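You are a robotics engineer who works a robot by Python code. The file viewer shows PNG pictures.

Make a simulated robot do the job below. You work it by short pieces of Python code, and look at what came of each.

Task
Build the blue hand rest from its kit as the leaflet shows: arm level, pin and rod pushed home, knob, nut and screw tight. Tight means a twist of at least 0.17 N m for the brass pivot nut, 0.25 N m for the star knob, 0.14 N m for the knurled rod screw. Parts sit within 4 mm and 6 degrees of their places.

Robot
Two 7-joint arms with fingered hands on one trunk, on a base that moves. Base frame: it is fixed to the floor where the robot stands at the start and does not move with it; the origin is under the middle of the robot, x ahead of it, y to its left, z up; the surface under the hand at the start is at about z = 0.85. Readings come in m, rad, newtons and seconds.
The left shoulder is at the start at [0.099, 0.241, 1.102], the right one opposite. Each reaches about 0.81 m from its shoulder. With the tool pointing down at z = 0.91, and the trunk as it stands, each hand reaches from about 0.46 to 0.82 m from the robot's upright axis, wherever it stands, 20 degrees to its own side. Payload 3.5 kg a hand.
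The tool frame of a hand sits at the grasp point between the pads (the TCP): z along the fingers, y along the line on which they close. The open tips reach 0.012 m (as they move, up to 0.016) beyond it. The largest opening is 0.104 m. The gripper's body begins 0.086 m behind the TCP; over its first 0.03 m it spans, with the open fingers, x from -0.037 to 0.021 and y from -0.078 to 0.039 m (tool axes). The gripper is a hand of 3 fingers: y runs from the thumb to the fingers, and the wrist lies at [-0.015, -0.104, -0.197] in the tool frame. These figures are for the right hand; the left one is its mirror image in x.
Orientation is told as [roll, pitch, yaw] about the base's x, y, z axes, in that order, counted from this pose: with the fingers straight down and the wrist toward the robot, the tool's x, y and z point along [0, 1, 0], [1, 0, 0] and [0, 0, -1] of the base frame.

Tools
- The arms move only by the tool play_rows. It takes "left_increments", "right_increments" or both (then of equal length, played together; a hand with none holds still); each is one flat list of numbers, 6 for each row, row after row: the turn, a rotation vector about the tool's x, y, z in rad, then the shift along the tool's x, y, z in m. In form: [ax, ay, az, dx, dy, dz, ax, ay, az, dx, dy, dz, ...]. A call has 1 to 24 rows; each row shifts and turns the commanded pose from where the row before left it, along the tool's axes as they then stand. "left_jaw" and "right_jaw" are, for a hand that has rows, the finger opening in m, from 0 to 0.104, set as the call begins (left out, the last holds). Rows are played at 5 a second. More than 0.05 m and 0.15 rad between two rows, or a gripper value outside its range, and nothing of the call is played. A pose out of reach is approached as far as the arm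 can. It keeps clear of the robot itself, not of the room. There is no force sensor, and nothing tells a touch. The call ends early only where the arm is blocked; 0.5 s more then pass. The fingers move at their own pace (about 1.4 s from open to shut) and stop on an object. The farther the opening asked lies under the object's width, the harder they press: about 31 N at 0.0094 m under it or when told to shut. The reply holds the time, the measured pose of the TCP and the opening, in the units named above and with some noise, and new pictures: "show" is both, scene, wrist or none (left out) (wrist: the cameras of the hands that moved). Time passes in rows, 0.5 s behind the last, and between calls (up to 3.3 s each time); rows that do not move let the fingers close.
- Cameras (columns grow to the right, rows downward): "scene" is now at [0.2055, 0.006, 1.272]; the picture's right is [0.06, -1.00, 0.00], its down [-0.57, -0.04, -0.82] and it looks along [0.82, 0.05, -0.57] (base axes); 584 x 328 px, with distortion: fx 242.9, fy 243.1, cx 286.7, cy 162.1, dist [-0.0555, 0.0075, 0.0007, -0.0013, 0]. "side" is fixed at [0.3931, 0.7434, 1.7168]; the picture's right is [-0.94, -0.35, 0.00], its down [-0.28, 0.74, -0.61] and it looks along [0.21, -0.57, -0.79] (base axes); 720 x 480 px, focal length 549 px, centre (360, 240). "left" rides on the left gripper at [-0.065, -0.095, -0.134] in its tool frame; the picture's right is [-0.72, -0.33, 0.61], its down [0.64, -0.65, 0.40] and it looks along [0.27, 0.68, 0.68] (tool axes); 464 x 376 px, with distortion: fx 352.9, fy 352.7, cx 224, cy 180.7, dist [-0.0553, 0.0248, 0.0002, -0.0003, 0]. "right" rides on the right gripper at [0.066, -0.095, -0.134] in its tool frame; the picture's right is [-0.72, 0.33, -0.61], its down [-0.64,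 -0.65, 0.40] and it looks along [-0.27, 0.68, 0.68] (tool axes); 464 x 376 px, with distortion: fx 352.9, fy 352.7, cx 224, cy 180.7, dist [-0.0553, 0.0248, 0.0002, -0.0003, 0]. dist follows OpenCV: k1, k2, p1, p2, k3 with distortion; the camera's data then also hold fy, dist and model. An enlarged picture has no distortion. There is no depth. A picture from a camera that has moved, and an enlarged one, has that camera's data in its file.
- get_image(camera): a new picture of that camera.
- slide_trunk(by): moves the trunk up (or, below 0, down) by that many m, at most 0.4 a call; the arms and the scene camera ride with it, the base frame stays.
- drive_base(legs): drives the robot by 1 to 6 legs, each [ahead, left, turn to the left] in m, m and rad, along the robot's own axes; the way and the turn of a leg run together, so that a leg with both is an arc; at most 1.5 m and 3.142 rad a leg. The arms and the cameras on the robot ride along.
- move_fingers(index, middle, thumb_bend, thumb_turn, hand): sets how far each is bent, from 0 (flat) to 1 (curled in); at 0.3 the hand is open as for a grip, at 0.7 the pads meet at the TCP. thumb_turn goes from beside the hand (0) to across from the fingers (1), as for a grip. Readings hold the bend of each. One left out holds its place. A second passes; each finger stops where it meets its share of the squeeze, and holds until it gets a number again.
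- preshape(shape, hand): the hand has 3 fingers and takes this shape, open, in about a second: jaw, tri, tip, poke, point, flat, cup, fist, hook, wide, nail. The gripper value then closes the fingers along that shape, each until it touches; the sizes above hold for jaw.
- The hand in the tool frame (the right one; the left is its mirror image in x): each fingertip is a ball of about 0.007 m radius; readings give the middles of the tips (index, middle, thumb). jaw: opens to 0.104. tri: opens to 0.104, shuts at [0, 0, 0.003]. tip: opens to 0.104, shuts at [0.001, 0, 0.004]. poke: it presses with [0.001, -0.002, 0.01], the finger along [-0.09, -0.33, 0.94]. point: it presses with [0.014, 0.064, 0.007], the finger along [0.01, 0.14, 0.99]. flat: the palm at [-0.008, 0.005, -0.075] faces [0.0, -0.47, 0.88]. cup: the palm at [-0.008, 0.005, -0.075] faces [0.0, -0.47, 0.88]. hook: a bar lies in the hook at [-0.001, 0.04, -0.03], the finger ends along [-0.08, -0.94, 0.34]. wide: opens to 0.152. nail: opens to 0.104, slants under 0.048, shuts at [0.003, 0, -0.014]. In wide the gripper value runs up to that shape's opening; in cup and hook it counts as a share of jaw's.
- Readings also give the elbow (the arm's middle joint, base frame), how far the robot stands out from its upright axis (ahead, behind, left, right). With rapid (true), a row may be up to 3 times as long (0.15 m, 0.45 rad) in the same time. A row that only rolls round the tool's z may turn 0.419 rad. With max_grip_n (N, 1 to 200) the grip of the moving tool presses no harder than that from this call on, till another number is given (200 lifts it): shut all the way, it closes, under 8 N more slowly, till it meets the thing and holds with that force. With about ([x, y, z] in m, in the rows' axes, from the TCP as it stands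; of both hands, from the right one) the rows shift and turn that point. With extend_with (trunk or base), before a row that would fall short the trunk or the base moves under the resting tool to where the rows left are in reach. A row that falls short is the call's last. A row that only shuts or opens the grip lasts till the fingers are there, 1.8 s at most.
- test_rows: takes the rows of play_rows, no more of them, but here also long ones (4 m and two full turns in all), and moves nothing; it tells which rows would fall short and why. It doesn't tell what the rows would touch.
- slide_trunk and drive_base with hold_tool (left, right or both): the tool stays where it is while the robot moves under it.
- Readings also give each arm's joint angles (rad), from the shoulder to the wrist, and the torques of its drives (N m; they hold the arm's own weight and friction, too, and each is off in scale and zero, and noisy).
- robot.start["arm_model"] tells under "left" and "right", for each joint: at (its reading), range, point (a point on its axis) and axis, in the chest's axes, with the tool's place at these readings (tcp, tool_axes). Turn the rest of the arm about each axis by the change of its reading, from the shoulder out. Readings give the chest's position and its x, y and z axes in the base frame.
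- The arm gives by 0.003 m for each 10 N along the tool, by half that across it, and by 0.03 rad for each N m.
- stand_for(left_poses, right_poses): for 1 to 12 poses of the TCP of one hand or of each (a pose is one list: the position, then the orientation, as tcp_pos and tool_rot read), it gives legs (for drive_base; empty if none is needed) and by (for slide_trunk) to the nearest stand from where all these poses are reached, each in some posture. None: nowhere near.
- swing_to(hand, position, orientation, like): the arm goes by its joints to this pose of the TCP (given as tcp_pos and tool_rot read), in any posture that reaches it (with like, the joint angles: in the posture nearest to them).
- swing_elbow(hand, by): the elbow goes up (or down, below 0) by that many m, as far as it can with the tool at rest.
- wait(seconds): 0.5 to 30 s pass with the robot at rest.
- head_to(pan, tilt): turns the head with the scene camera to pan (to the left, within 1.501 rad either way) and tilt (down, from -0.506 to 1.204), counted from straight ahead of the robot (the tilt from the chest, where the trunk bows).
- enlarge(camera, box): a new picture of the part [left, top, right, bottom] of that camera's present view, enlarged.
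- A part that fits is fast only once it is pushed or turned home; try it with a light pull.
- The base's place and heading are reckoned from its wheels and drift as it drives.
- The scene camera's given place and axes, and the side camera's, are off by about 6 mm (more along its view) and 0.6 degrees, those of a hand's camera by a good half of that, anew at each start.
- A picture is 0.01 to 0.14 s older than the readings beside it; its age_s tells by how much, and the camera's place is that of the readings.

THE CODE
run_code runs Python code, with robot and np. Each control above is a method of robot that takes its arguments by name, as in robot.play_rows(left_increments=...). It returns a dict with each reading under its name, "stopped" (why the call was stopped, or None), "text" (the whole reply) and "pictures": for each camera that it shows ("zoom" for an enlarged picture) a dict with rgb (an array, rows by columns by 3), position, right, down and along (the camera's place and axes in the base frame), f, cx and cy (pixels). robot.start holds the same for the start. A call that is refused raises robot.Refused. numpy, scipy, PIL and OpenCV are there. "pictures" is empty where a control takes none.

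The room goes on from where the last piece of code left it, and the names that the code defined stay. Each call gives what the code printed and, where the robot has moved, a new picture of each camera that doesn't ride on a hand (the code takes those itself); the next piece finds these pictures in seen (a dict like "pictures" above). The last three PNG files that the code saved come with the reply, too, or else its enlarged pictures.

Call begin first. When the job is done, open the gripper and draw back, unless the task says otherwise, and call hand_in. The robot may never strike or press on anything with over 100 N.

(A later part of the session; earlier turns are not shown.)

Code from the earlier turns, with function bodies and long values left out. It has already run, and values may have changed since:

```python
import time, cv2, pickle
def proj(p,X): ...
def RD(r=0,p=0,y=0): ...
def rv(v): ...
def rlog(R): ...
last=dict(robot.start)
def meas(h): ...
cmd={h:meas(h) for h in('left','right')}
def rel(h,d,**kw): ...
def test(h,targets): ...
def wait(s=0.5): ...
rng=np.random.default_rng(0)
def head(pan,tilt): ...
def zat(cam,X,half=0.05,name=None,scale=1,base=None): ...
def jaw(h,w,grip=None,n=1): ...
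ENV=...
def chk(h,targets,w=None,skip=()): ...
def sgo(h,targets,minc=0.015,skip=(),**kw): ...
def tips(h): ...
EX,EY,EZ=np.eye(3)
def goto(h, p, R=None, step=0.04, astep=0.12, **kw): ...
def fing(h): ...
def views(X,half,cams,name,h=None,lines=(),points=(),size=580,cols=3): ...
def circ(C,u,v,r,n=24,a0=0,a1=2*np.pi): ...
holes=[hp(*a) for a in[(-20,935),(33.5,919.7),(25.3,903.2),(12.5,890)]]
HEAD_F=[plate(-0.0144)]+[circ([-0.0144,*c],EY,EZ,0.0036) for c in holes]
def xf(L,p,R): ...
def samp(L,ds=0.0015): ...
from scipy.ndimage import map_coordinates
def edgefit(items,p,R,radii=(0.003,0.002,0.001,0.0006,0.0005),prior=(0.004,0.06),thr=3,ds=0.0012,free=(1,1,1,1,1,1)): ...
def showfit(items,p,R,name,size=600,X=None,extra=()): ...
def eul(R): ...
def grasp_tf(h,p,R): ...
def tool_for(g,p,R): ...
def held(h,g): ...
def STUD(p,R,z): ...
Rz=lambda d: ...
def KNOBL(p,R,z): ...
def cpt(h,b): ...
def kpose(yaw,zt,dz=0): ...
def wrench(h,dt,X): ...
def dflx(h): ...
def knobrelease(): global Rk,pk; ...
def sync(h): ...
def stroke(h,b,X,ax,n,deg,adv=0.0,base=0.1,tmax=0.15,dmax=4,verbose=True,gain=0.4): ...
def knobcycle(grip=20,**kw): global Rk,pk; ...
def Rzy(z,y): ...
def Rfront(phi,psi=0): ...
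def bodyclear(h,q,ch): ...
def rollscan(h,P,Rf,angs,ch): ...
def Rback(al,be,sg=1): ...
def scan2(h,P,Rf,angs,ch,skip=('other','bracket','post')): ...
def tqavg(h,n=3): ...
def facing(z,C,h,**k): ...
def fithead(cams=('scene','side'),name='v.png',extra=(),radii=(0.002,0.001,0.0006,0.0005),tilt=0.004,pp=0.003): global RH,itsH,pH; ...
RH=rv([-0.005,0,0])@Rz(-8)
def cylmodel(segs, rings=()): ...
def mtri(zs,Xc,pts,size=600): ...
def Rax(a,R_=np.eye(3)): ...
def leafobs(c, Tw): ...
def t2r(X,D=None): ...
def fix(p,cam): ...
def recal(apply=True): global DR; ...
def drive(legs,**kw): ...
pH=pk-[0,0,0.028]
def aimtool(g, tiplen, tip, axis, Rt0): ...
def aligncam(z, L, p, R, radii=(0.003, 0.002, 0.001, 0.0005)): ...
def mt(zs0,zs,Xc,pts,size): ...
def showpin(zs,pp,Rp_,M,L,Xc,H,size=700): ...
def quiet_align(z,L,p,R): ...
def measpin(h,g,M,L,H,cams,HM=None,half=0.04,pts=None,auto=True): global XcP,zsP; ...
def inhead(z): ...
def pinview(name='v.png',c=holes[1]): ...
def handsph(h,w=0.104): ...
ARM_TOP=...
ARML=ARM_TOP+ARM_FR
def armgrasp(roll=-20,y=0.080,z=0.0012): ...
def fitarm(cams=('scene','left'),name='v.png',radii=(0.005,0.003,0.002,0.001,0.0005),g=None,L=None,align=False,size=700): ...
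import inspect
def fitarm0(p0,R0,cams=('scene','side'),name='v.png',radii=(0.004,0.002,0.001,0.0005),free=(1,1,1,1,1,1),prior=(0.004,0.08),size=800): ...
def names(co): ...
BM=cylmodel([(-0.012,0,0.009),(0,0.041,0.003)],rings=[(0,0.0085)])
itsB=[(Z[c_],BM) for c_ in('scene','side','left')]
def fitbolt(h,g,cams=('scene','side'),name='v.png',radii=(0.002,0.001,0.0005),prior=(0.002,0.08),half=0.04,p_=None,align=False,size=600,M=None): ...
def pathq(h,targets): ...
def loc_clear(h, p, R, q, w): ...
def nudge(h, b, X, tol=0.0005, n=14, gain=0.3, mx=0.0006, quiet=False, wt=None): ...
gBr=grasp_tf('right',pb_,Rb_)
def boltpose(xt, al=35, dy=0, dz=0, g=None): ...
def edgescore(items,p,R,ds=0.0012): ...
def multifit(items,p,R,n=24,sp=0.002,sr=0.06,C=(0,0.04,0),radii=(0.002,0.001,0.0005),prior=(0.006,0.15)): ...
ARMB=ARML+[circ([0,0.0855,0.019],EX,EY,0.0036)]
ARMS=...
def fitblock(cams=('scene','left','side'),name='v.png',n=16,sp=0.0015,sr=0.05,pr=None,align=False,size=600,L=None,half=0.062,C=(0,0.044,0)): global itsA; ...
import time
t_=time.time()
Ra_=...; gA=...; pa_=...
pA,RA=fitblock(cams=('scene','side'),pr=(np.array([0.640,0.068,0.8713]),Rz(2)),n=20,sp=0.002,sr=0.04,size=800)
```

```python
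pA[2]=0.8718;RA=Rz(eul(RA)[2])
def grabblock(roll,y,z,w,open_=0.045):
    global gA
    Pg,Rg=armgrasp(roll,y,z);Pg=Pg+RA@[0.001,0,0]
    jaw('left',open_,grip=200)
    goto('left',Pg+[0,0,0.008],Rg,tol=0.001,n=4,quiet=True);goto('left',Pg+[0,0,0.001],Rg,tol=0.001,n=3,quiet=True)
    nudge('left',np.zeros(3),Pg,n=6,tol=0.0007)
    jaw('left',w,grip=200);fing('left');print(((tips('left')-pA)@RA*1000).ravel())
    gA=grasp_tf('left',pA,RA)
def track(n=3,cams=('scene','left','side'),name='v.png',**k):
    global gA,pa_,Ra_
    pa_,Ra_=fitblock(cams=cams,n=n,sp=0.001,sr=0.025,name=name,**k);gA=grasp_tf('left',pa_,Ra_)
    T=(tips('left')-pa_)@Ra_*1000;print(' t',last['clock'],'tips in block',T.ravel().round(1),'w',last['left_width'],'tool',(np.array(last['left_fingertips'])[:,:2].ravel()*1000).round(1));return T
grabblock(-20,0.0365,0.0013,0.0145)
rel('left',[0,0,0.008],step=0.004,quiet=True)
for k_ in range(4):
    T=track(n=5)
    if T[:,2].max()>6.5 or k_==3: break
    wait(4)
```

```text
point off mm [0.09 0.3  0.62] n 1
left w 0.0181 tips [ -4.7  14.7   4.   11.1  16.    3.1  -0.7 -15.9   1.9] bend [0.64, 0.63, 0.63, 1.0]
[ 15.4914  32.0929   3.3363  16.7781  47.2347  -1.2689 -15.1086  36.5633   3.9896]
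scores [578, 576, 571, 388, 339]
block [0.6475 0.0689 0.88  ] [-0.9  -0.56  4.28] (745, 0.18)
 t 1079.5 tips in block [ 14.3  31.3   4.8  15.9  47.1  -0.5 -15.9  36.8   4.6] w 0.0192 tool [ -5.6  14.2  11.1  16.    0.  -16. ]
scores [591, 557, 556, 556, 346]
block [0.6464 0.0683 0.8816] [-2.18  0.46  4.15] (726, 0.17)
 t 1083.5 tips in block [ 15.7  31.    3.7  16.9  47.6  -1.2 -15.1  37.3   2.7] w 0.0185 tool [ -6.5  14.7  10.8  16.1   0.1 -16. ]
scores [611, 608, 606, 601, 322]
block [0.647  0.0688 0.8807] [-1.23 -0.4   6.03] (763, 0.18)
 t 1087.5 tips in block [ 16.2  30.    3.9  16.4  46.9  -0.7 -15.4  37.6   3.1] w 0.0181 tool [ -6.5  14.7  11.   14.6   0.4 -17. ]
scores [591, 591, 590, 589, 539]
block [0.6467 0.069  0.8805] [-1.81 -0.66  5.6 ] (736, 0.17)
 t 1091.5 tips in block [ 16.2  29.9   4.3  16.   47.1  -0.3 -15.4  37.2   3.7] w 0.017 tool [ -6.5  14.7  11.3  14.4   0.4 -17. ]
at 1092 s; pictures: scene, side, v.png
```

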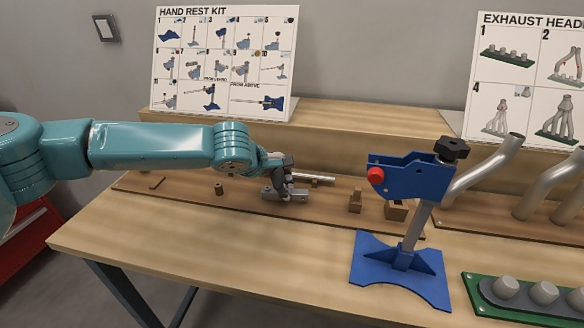

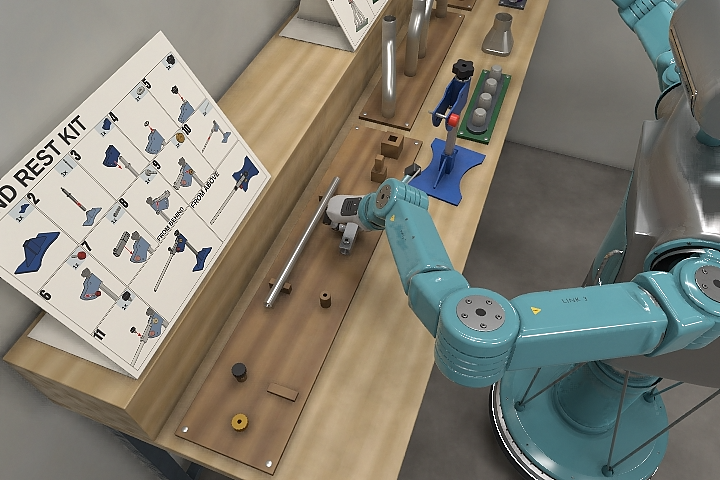

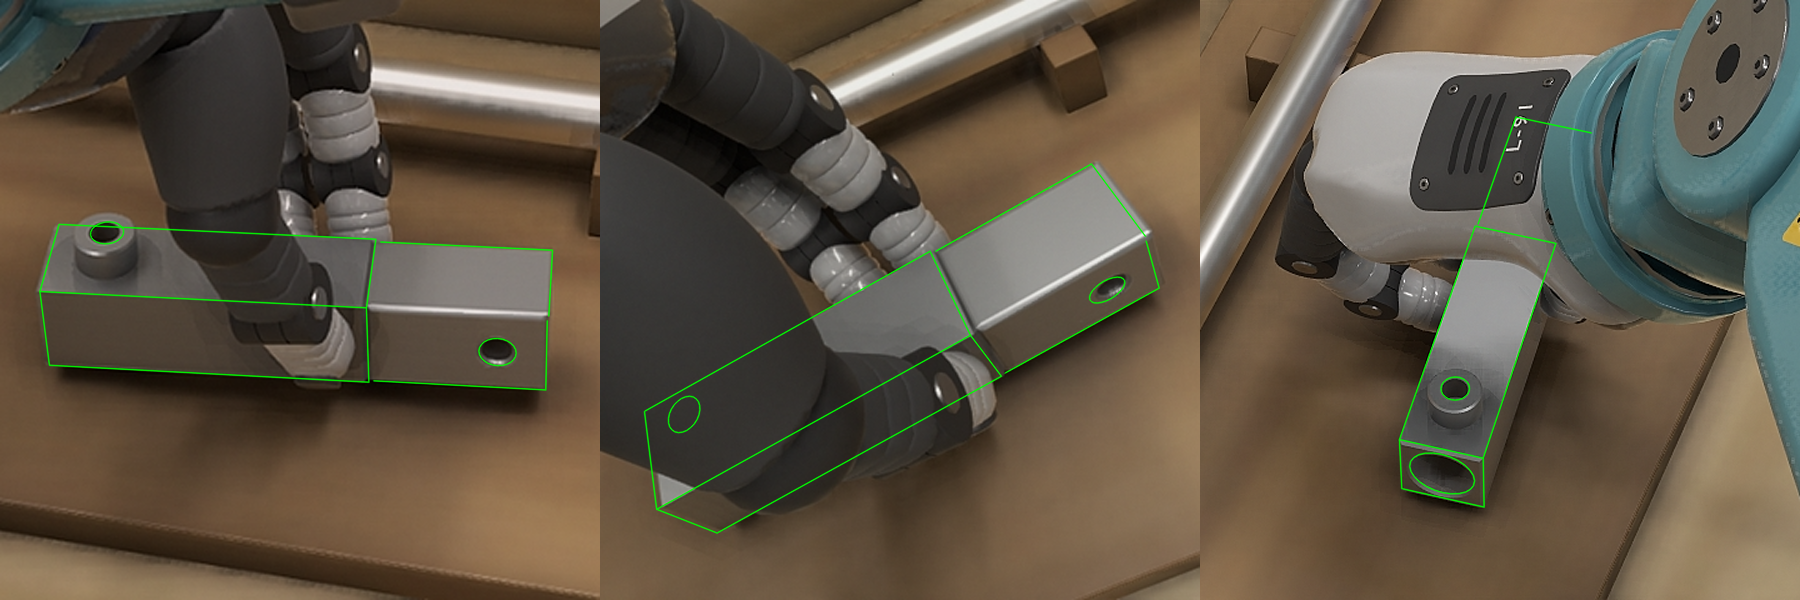

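```python
for k_ in range(5):
    T=track(n=4,cams=('scene','side'),size=800)
    if T[:,2].max()>6.5 or k_==4: break
    wait(11)
fing('right')
```

```text
scores [470, 470, 469, 463]
block [0.6468 0.0692 0.8805] [-1.74 -0.59  5.71] (560, 0.12)
 t 1091.5 tips in block [ 16.1  29.7   4.3  16.   46.9  -0.3 -15.5  37.1   3.6] w 0.017 tool [ -6.5  14.7  11.3  14.4   0.4 -17. ]
scores [472, 471, 469, 317]
block [0.6469 0.0691 0.8806] [-1.91 -0.89  5.56] (574, 0.05)
 t 1102.5 tips in block [ 16.1  29.8   4.2  15.6  46.9   0.3 -15.6  37.2   3.7] w 0.0175 tool [ -6.5  14.7  10.9  14.1   0.4 -17. ]
scores [459, 459, 459, 455]
block [0.6469 0.0695 0.8806] [-1.69  0.89  5.17] (537, 0.16)
 t 1113.5 tips in block [ 15.6  29.5   4.5  17.   47.4   0.  -16.   36.7   3.1] w 0.0182 tool [ -6.5  14.7  11.9  15.9   0.4 -17. ]
scores [455, 442, 380, 211]
block [0.6472 0.0696 0.8799] [-0.8   0.48  5.95] (539, 0.12)
 t 1124.5 tips in block [ 16.6  30.9   4.2  15.8  46.9   0.3 -15.8  36.9   3.3] w 0.0182 tool [ -4.8  15.5  11.5  14.3   0.4 -17. ]
scores [455, 447, 381, 164]
block [0.6466 0.0689 0.8814] [-3.34 -0.19  5.03] (539, 0.15)
 t 1135.5 tips in block [ 15.9  30.5   4.6  15.6  47.8   0.9 -15.7  37.2   3.7] w 0.0179 tool [ -6.2  14.6  11.5  14.3   0.4 -17. ]
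right w 0.0128 tips [ -0.6  12.    4.6  -7.7  -1.9 -59.6   1.6 -15.6   3.6] bend [0.65, 1.0, 0.65, 1.0]
at 1136 s; pictures: scene, side, v.png
```

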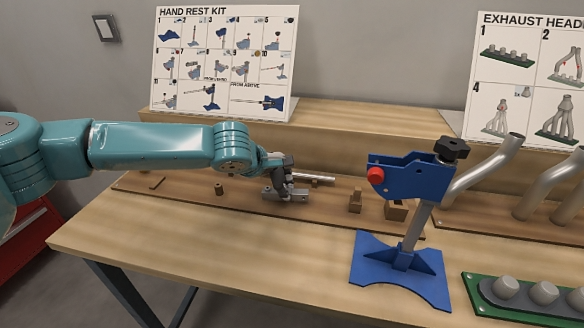

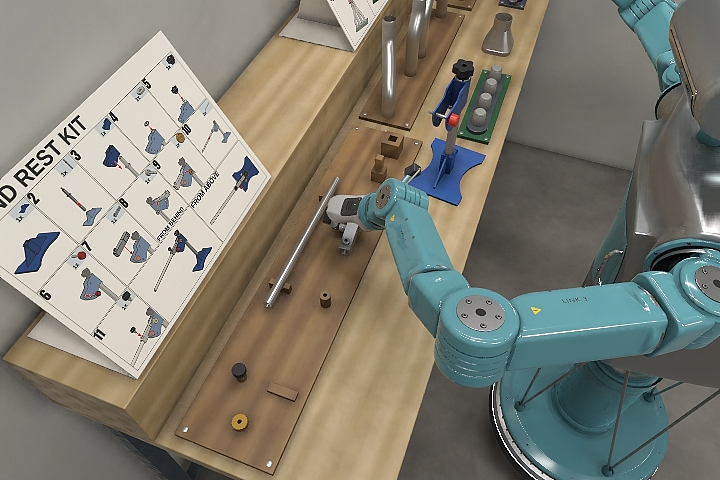

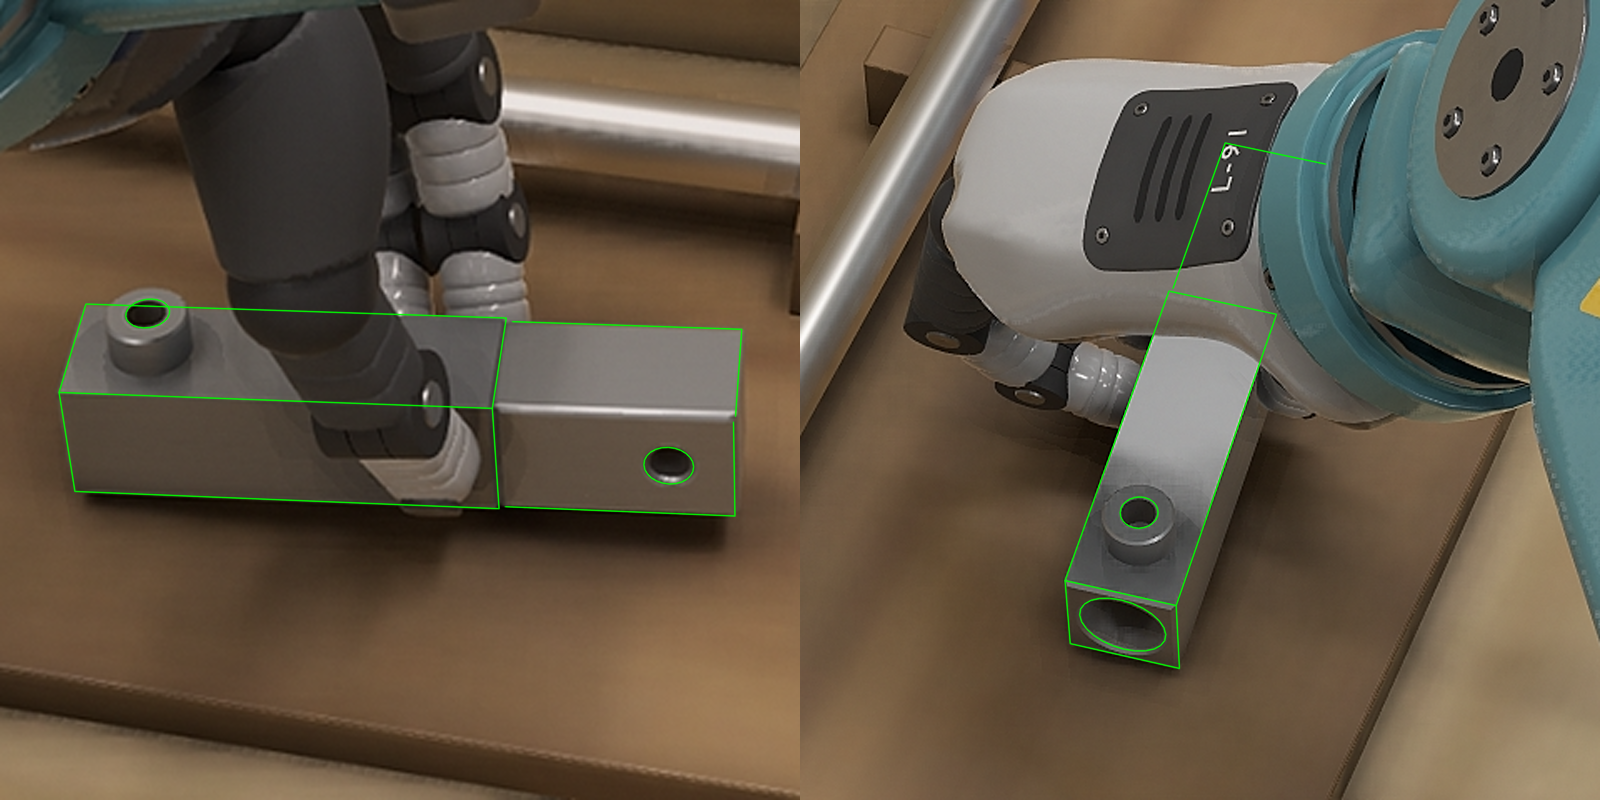

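```python
head(-0.15,0.4)
P1,Rt1,bT=boltpose(0.032,al=42)
print(sgo('right',[(P1+[0.01,-0.05,0.11],Rt1),(P1+[0.005,0,0.03],Rt1),(P1,Rt1)],step=0.025,astep=0.1));fing('right');print(last['right_elbow'])
fithead(name=None);HP=pH+RH@[0,*holes[0]]
pb_,Rb_=fitbolt('right',gBr,cams=('scene','side','right'),radii=(0.003,0.0015,0.001,0.0005),prior=(0.002,0.1),half=0.045)
print('tip',RH.T@(pb_+Rb_@[0,0,0.043]-HP)*1000,'axis',RH.T@Rb_[:,2])
```

```text
right pos [ 0.6012 -0.1175  1.086 ] rpy [ 13.8 -41.7  81.3] err mm [-1.4 -0.4  1.3] deg [-0.   0.1 -0. ] w 0.0128 q [ 1.46  0.47 -0.54  1.09  2.11 -1.5  -0.83]
True
right w 0.0128 tips [ -0.6  12.    4.6  -7.7  -1.9 -59.6  -0.6 -14.4   2.4] bend [0.65, 1.0, 0.64, 1.0]
[0.3833, -0.3637, 1.0317]
head [ 0.5164 -0.1326  1.0958] [-0.31 -0.23 -8.3 ] (461, 0.12)
bolt [ 0.5955 -0.1132  1.0819] axis [-0.9906  0.1288  0.0456] (168, 0.24) moved mm [ 2.   1.3 -0.8]
tip [32.5388  0.2303  2.8117] axis [-0.9986 -0.0158  0.0499]
at 1142 s; pictures: scene, side, v.png
```

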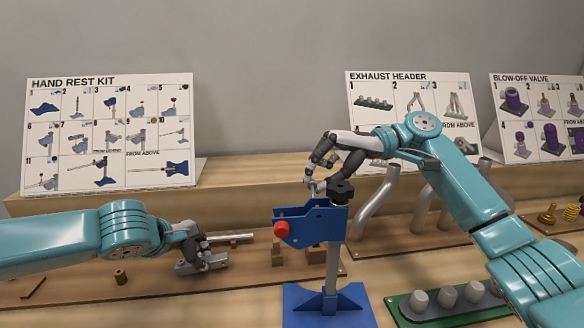

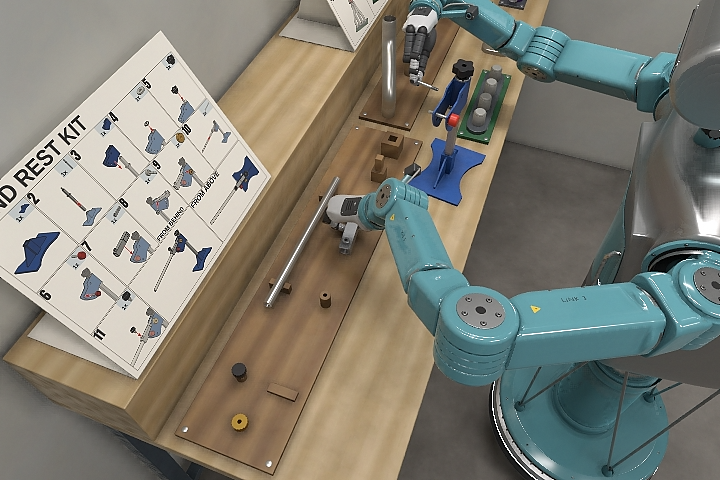

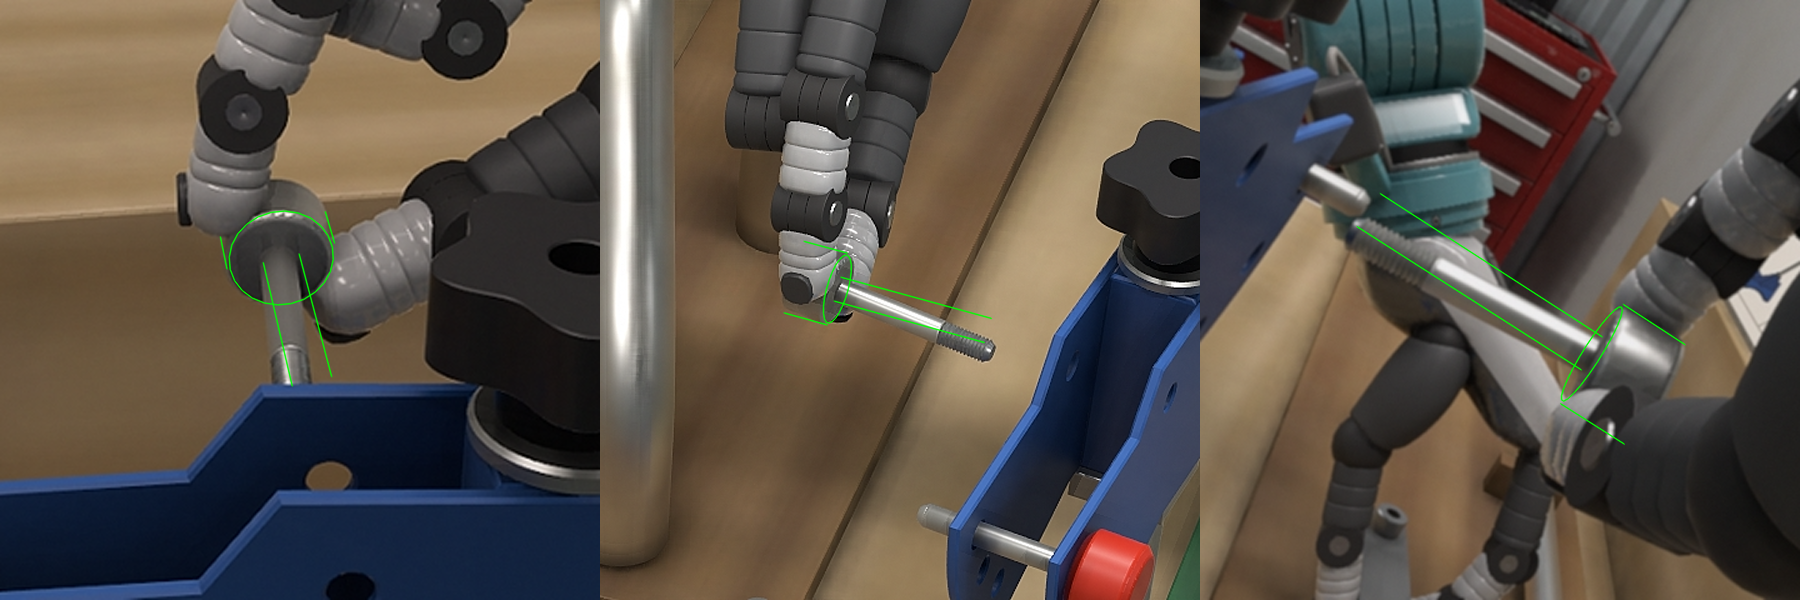

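```python
def trackbolt(cams=('scene','side','right'),n=10,sr=0.08,sp=0.001,name='v.png',M=None,size=600,half=0.042,ctr=0.02):
    global gBr,pb_,Rb_,itsB
    p_,R_=held('right',gBr);Xc=p_+R_@[0,0,ctr]
    itsB=[(zat(c,Xc,half),M or BM) for c in cams]
    p,R,q=multifit(itsB,p_,R_,n,sp,sr,C=(0,0,-0.006),prior=(0.003,0.15));R=Rax(R[:,2],R_);pb_,Rb_=p,R
    gBr=grasp_tf('right',p,R)
    print('t',last['clock'],q,'tip',(RH.T@(p+R@[0,0,0.043]-HP)*1000).round(2),'axis',RH.T@R[:,2],'in tool',((gBr[0]+gBr[1]@[0,0,-0.006])*1000).round(1),gBr[1][:,2])
    if name: showfit(itsB,p,R,name,X=Xc,size=size)
trackbolt(n=20,sr=0.1)
wait(6);trackbolt(n=5,sr=0.03,name='w.png');fing('right')
```

```text
scores [214, 195, 168, 166, 159, 150, 146, 146]
t 1141.6 (256, 0.2) tip [32.22  2.73 -1.47] axis [-0.9988  0.0338 -0.0344] in tool [-0.8 -0.4  5.7] [ 0.9591 -0.006   0.283 ]
scores [225, 224, 222, 190, 128]
t 1147.6 (282, 0.18) tip [32.14  2.79 -2.07] axis [-0.9984  0.0353 -0.0442] in tool [-0.5 -0.3  5.6] [ 0.9561 -0.0112  0.2929]
right w 0.0129 tips [ -0.6  12.    4.6  -7.7  -1.9 -59.6   1.1 -14.7   3.3] bend [0.65, 1.0, 0.64, 1.0]
at 1148 s; pictures: scene, side, v.png, w.png
```

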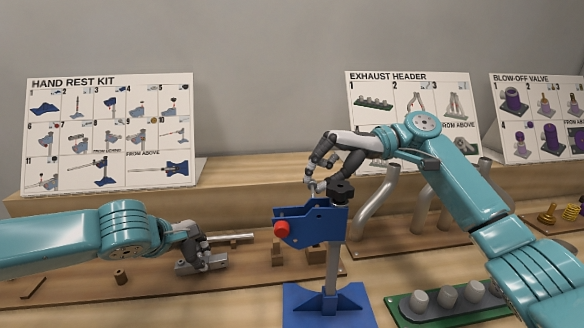

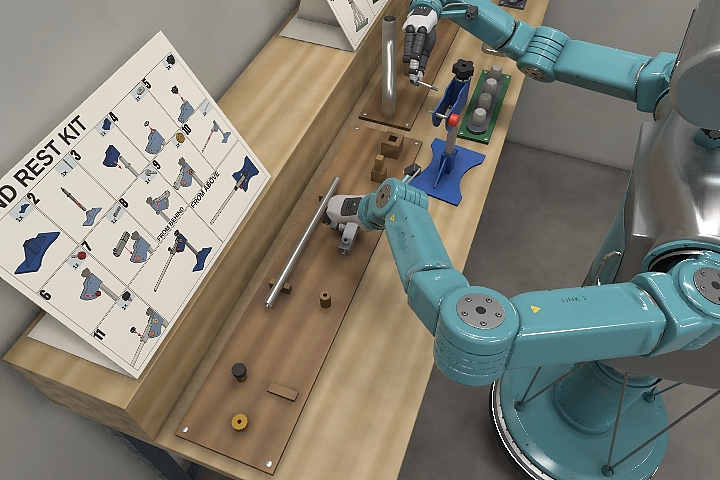

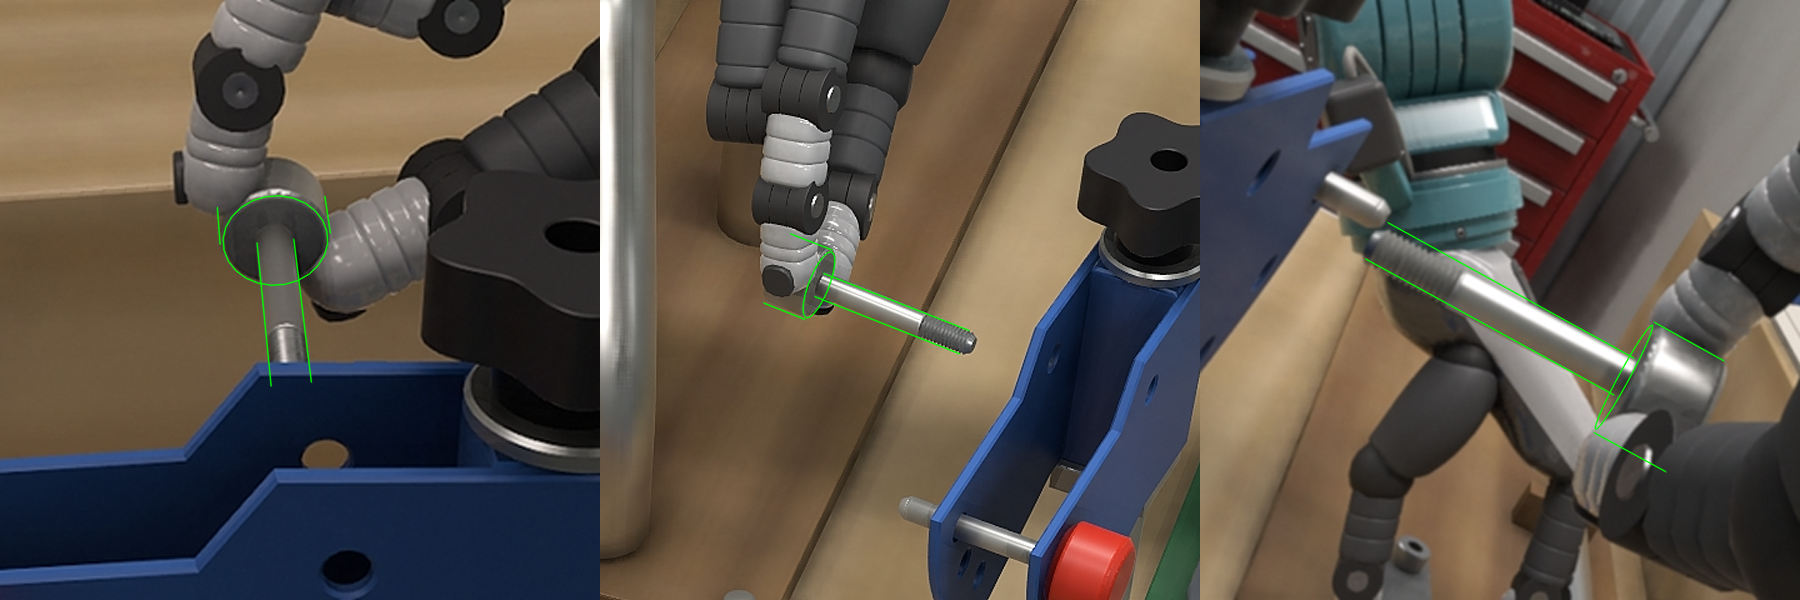

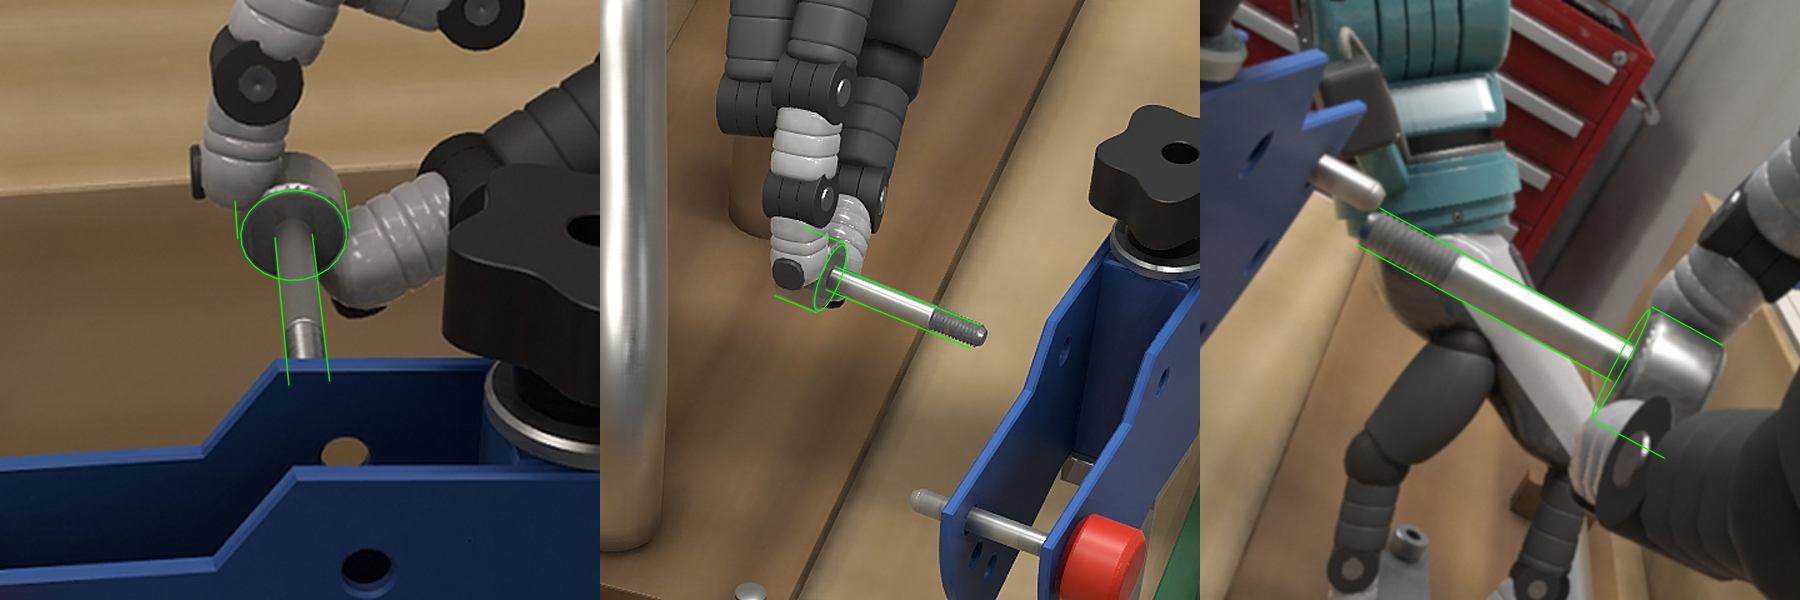

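```python
P1,Rt1,bT=boltpose(0.0185,al=42)
goto('right',P1,Rt1,n=3,tol=0.001)
nudge('right',bT,HP+RH@[0.018,0,0],n=5,gain=0.45,mx=0.001)
trackbolt(n=5,sr=0.03)
```

```text
right at [ 0.5884 -0.1167  1.0847] off mm [ 0.26 -0.07 -0.79] deg [-0.03 -0.01 -0.  ] cmd off [ 1.8 -0.1 -0.5] n 1
point off mm [-1.25 -1.04 -0.9 ] n 4
scores [221, 219, 170, 151, 149]
t 1152.6 (249, 0.19) tip [17.34 -2.1   0.77] axis [-0.9999 -0.0085  0.006 ] in tool [-0.5  0.3  4.2] [ 0.959  -0.0134  0.2829]
at 1153 s; pictures: scene, side, v.png
```

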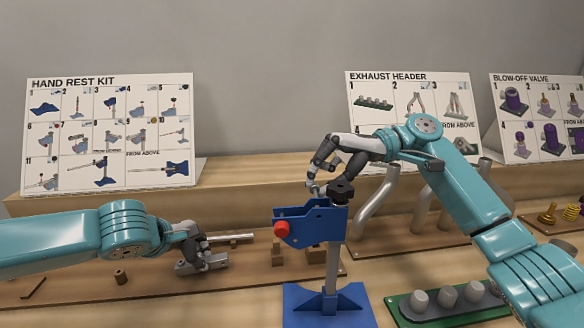

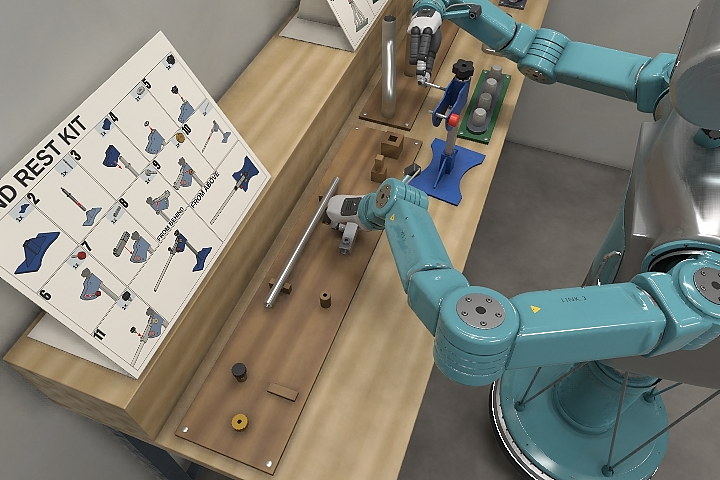

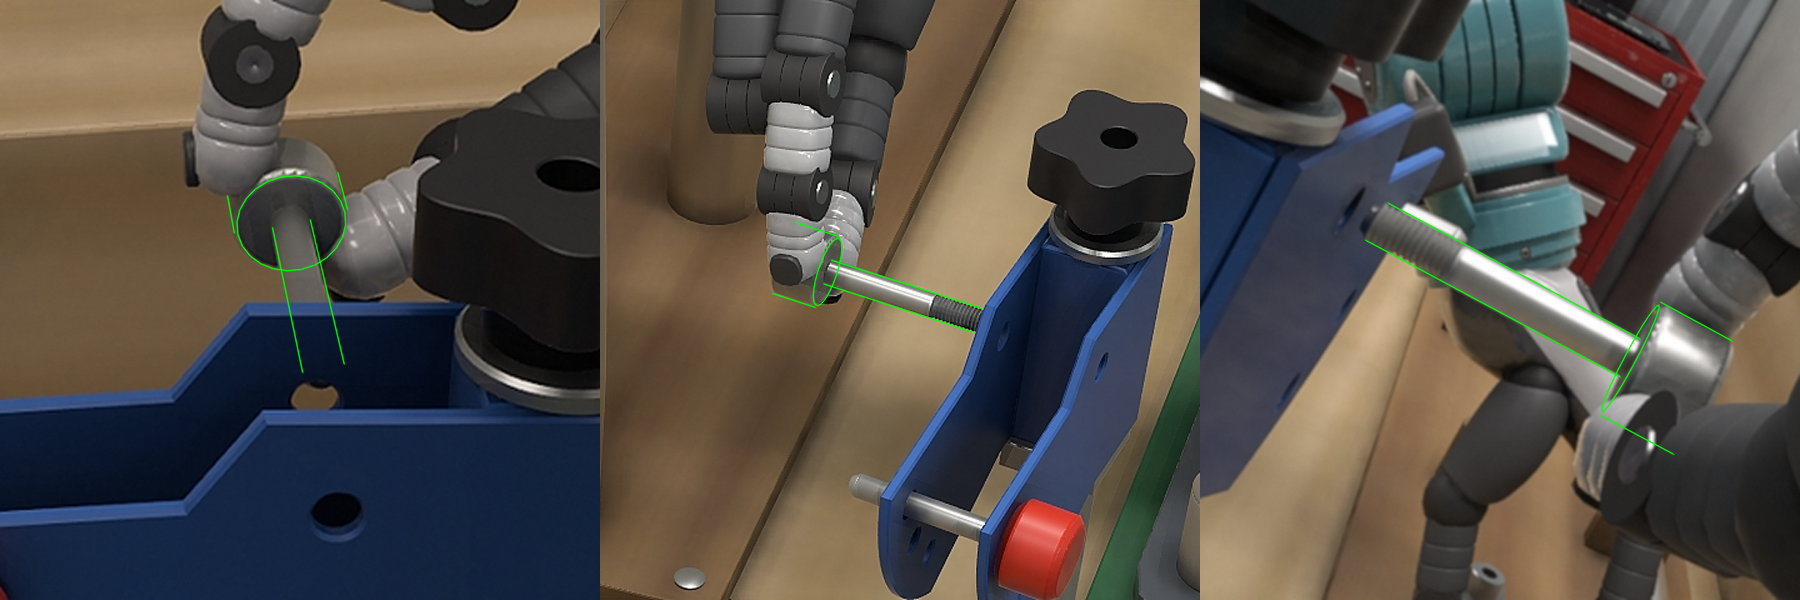

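```python
def tipB(): return RH.T@(pb_+Rb_@[0,0,0.043]-HP)
def boltto(target,tol=0.0005,n=6,gain=0.6,cams=('scene','side','right'),**k):
    for i in range(n):
        e=np.array(target)-tipB()
        if np.linalg.norm(e*[0.6,1,1])<tol: break
        rel('right',RH@(gain*e),quiet=True,extra=1);trackbolt(cams=cams,n=3,sr=0.02,sp=0.0006,**k)
boltto([0.017,0,0])
print(tipB()*1000)
```

```text
scores [222, 219, 217]
t 1153.1 (256, 0.09) tip [17.3  -0.65  0.83] axis [-1.     -0.0043  0.0022] in tool [-1.3 -0.7  4.4] [ 0.9569 -0.0129  0.2903]
scores [224, 219, 218]
t 1153.8 (246, 0.08) tip [17.14  0.22  0.66] axis [-1.     -0.0003  0.002 ] in tool [-1.3 -0.7  4. ] [ 0.9561 -0.01    0.2929]
scores [221, 218, 217]
t 1154.3 (247, 0.09) tip [17.02  0.22  0.81] axis [-1.     -0.003   0.0019] in tool [-1.2 -0.7  4.1] [ 0.9571 -0.0121  0.2895]
scores [207, 177, 172]
t 1155.0 (228, 0.14) tip [17.77  0.8   0.2 ] axis [-1.      0.0007 -0.0013] in tool [-0.6  1.   3. ] [ 0.9551 -0.0114  0.296 ]
scores [218, 216, 158]
t 1155.6 (249, 0.16) tip [16.25  0.14 -0.  ] axis [-0.9999  0.0068  0.0078] in tool [-2.   0.1  4.3] [ 0.9566 -0.0008  0.2915]
[16.2536  0.1396 -0.0027]
at 1156 s; pictures: scene, side, v.png
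```

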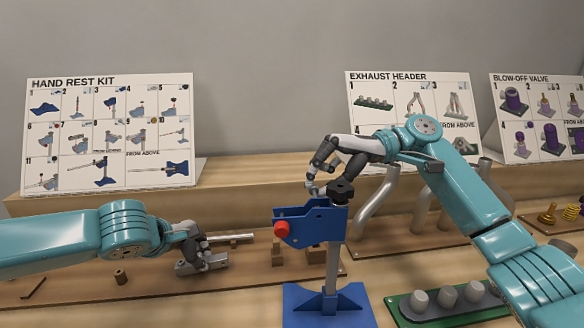

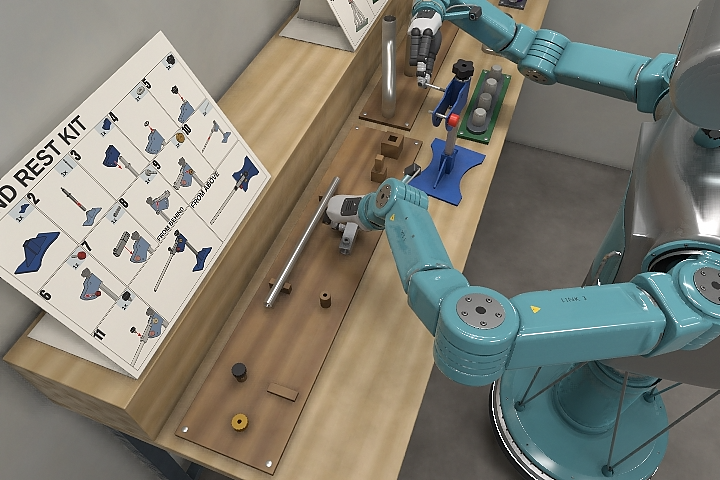

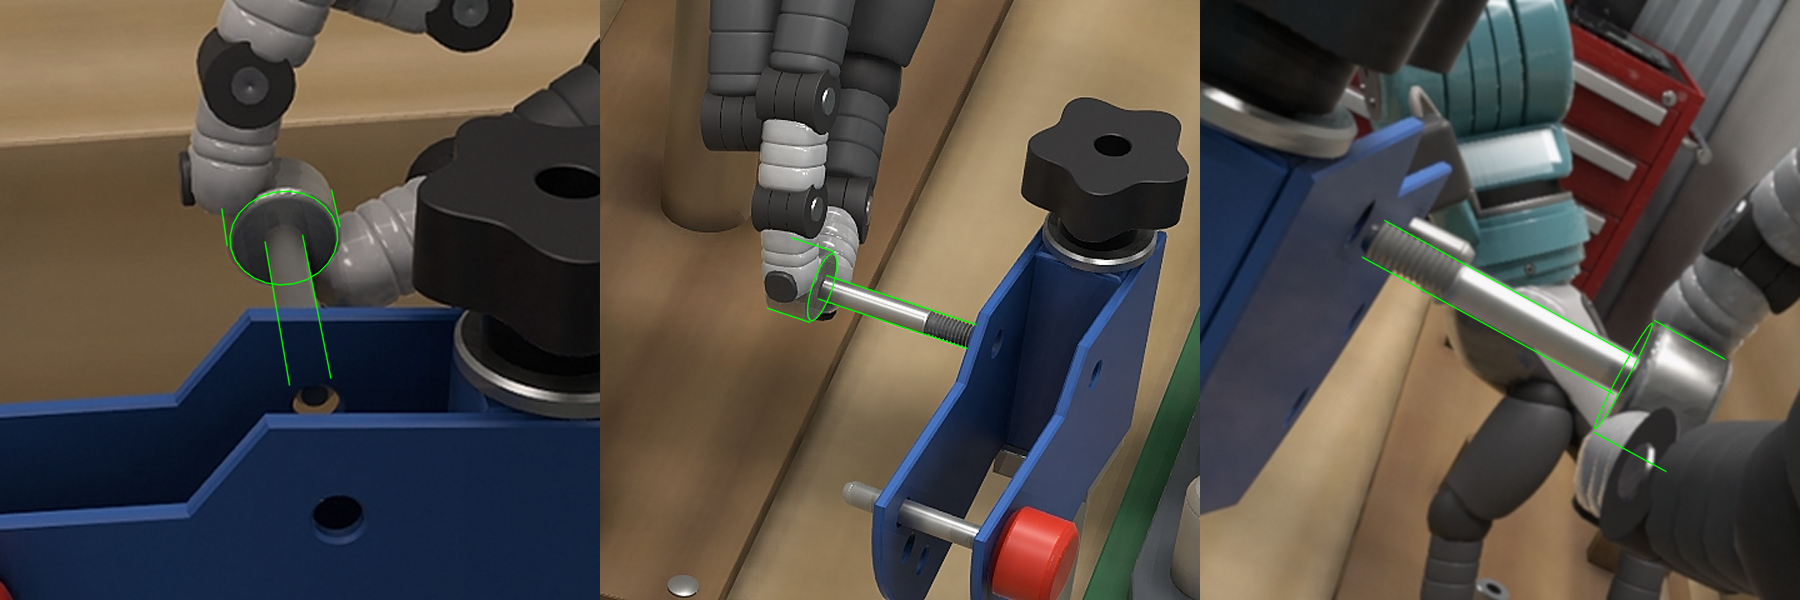

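```python
rel('right',RH@[-0.003,0,0],step=0.0015,quiet=True,extra=2);trackbolt(cams=('scene','side'),n=3,sr=0.02,sp=0.0006,name=None)
Z=views(HP+RH@[0.0114,0,0],0.018,('scene','side','right'),'v.png');fing('right')
```

```text
scores [136, 133, 130]
t 1156.5 (150, 0.06) tip [13.85  0.06 -0.43] axis [-1.     -0.0024 -0.0015] in tool [-0.6  0.2  3.9] [ 0.9562 -0.0139  0.2923]
right w 0.0129 tips [ -0.6  12.    4.6  -7.7  -1.9 -59.6   1.1 -14.7   3.3] bend [0.65, 1.0, 0.64, 1.0]
at 1157 s; pictures: scene, side, v.png
```

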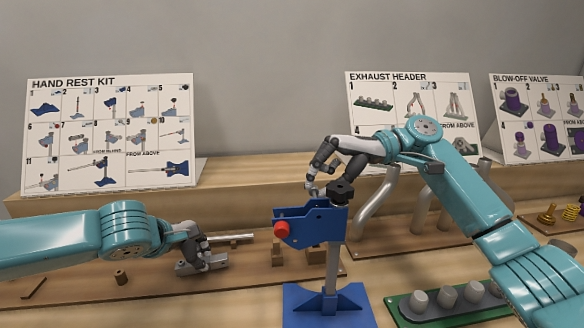

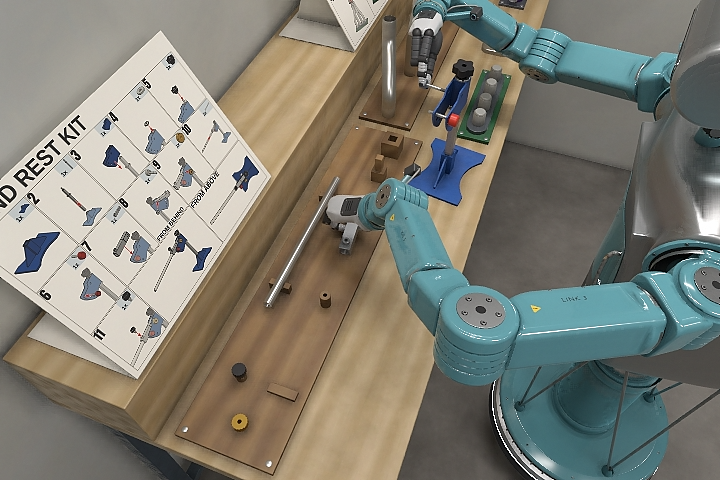

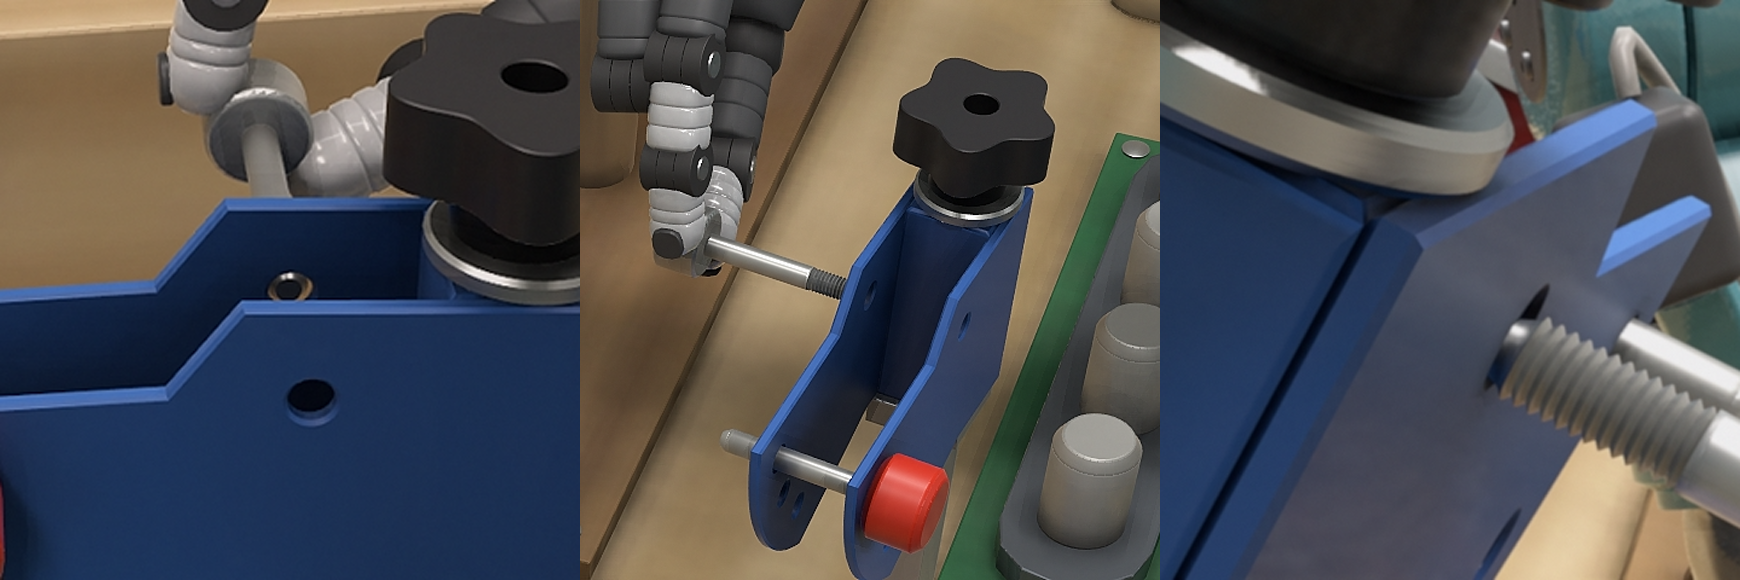

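```python
rel('right',RH@[-0.0014,0,0.0006],quiet=True,extra=2);trackbolt(cams=('scene','side'),n=3,sr=0.02,sp=0.0006,name=None)
Z=views(HP+RH@[0.0114,0,0],0.018,('scene','side','right'),'v.png');fing('right')
ENV.pop('arm',None)
gA=grasp_tf('left',pa_,Ra_);print(gA[0],np.degrees(rlog(gA[1].T@RD(-20).T)))
def blockpose(tilt,d=(0,0,0)):
    return tool_for(gA,HP+RH@np.array(d,float),RH@rv([np.radians(tilt),0,0]))
tg=[(meas('left')[0]+[0,0,0.06],cmd['left'][1]),([0.58,0.10,1.10],blockpose(10)[1]),blockpose(10,(0,0.11,0.05)),blockpose(10,(0,0.02,0.04))]
print(chk('left',tg,w=0.02),test('left',tg+[blockpose(10),blockpose(0)])[:200])
def handgap(pl,Rl,pr,Rr):
    A_=handsph('left',0.018);B_=handsph('right',0.013)[[2,3,5,6,8,9,10,11,12,13,14,15,16]].copy();B_[1]=[0,0.024,-0.009,0.009];B_[3]=[0,0.036,-0.032,0.011];B_=np.vstack([B_,[0,0.012,0.004,0.008]])
    d=np.linalg.norm((A_[:,:3]@Rl.T+pl)[:,None]-(B_[:,:3]@Rr.T+pr)[None],axis=2)-A_[:,3:]-B_[None,:,3]
    return round(d.min()*1000,1),np.unravel_index(d.argmin(),d.shape)
pr_,Rr_=meas('right')
for adv in(0,0.01,0.015,0.02,0.025,0.03): print(adv,handgap(*blockpose(10),pr_-RH[:,0]*adv,Rr_),handgap(*blockpose(10,(0,0.005,0.02)),pr_-RH[:,0]*adv,Rr_))
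```

```text
scores [134, 128, 108]
t 1157.2 (153, 0.07) tip [12.03 -0.15  0.57] axis [-1.     -0.0034 -0.0029] in tool [0.4 1.  5.1] [ 0.9561 -0.0156  0.2926]
right w 0.0129 tips [ -0.6  12.    4.6  -7.7  -1.9 -59.6   1.1 -14.7   3.3] bend [0.65, 1.0, 0.64, 1.0]
[-0.0349 -0.0005  0.0162] [ 3.6962  0.1611 -0.218 ]
((-0.003, 'bracket', 2), True) every row is in reach
left fingertips at the last pose, as now bent (base frame): [[0.541, -0.076, 1.084], [0.544, -0.059, 1.08], [0.511, -0.066, 1.084]]
0 (np.float64(19.3), (np.int64(6), np.int64(1))) (np.float64(27.2), (np.int64(6), np.int64(3)))
0.01 (np.float64(13.8), (np.int64(6), np.int64(1))) (np.float64(21.4), (np.int64(6), np.int64(3)))
0.015 (np.float64(11.9), (np.int64(6), np.int64(1))) (np.float64(19.1), (np.int64(6), np.int64(3)))
0.02 (np.float64(9.6), (np.int64(3), np.int64(1))) (np.float64(17.3), (np.int64(6), np.int64(3)))
0.025 (np.float64(6.8), (np.int64(3), np.int64(1))) (np.float64(16.1), (np.int64(6), np.int64(3)))
0.03 (np.float64(4.7), (np.int64(3), np.int64(1))) (np.float64(14.8), (np.int64(3), np.int64(1)))
at 1157 s; pictures: scene, side, v.png
```

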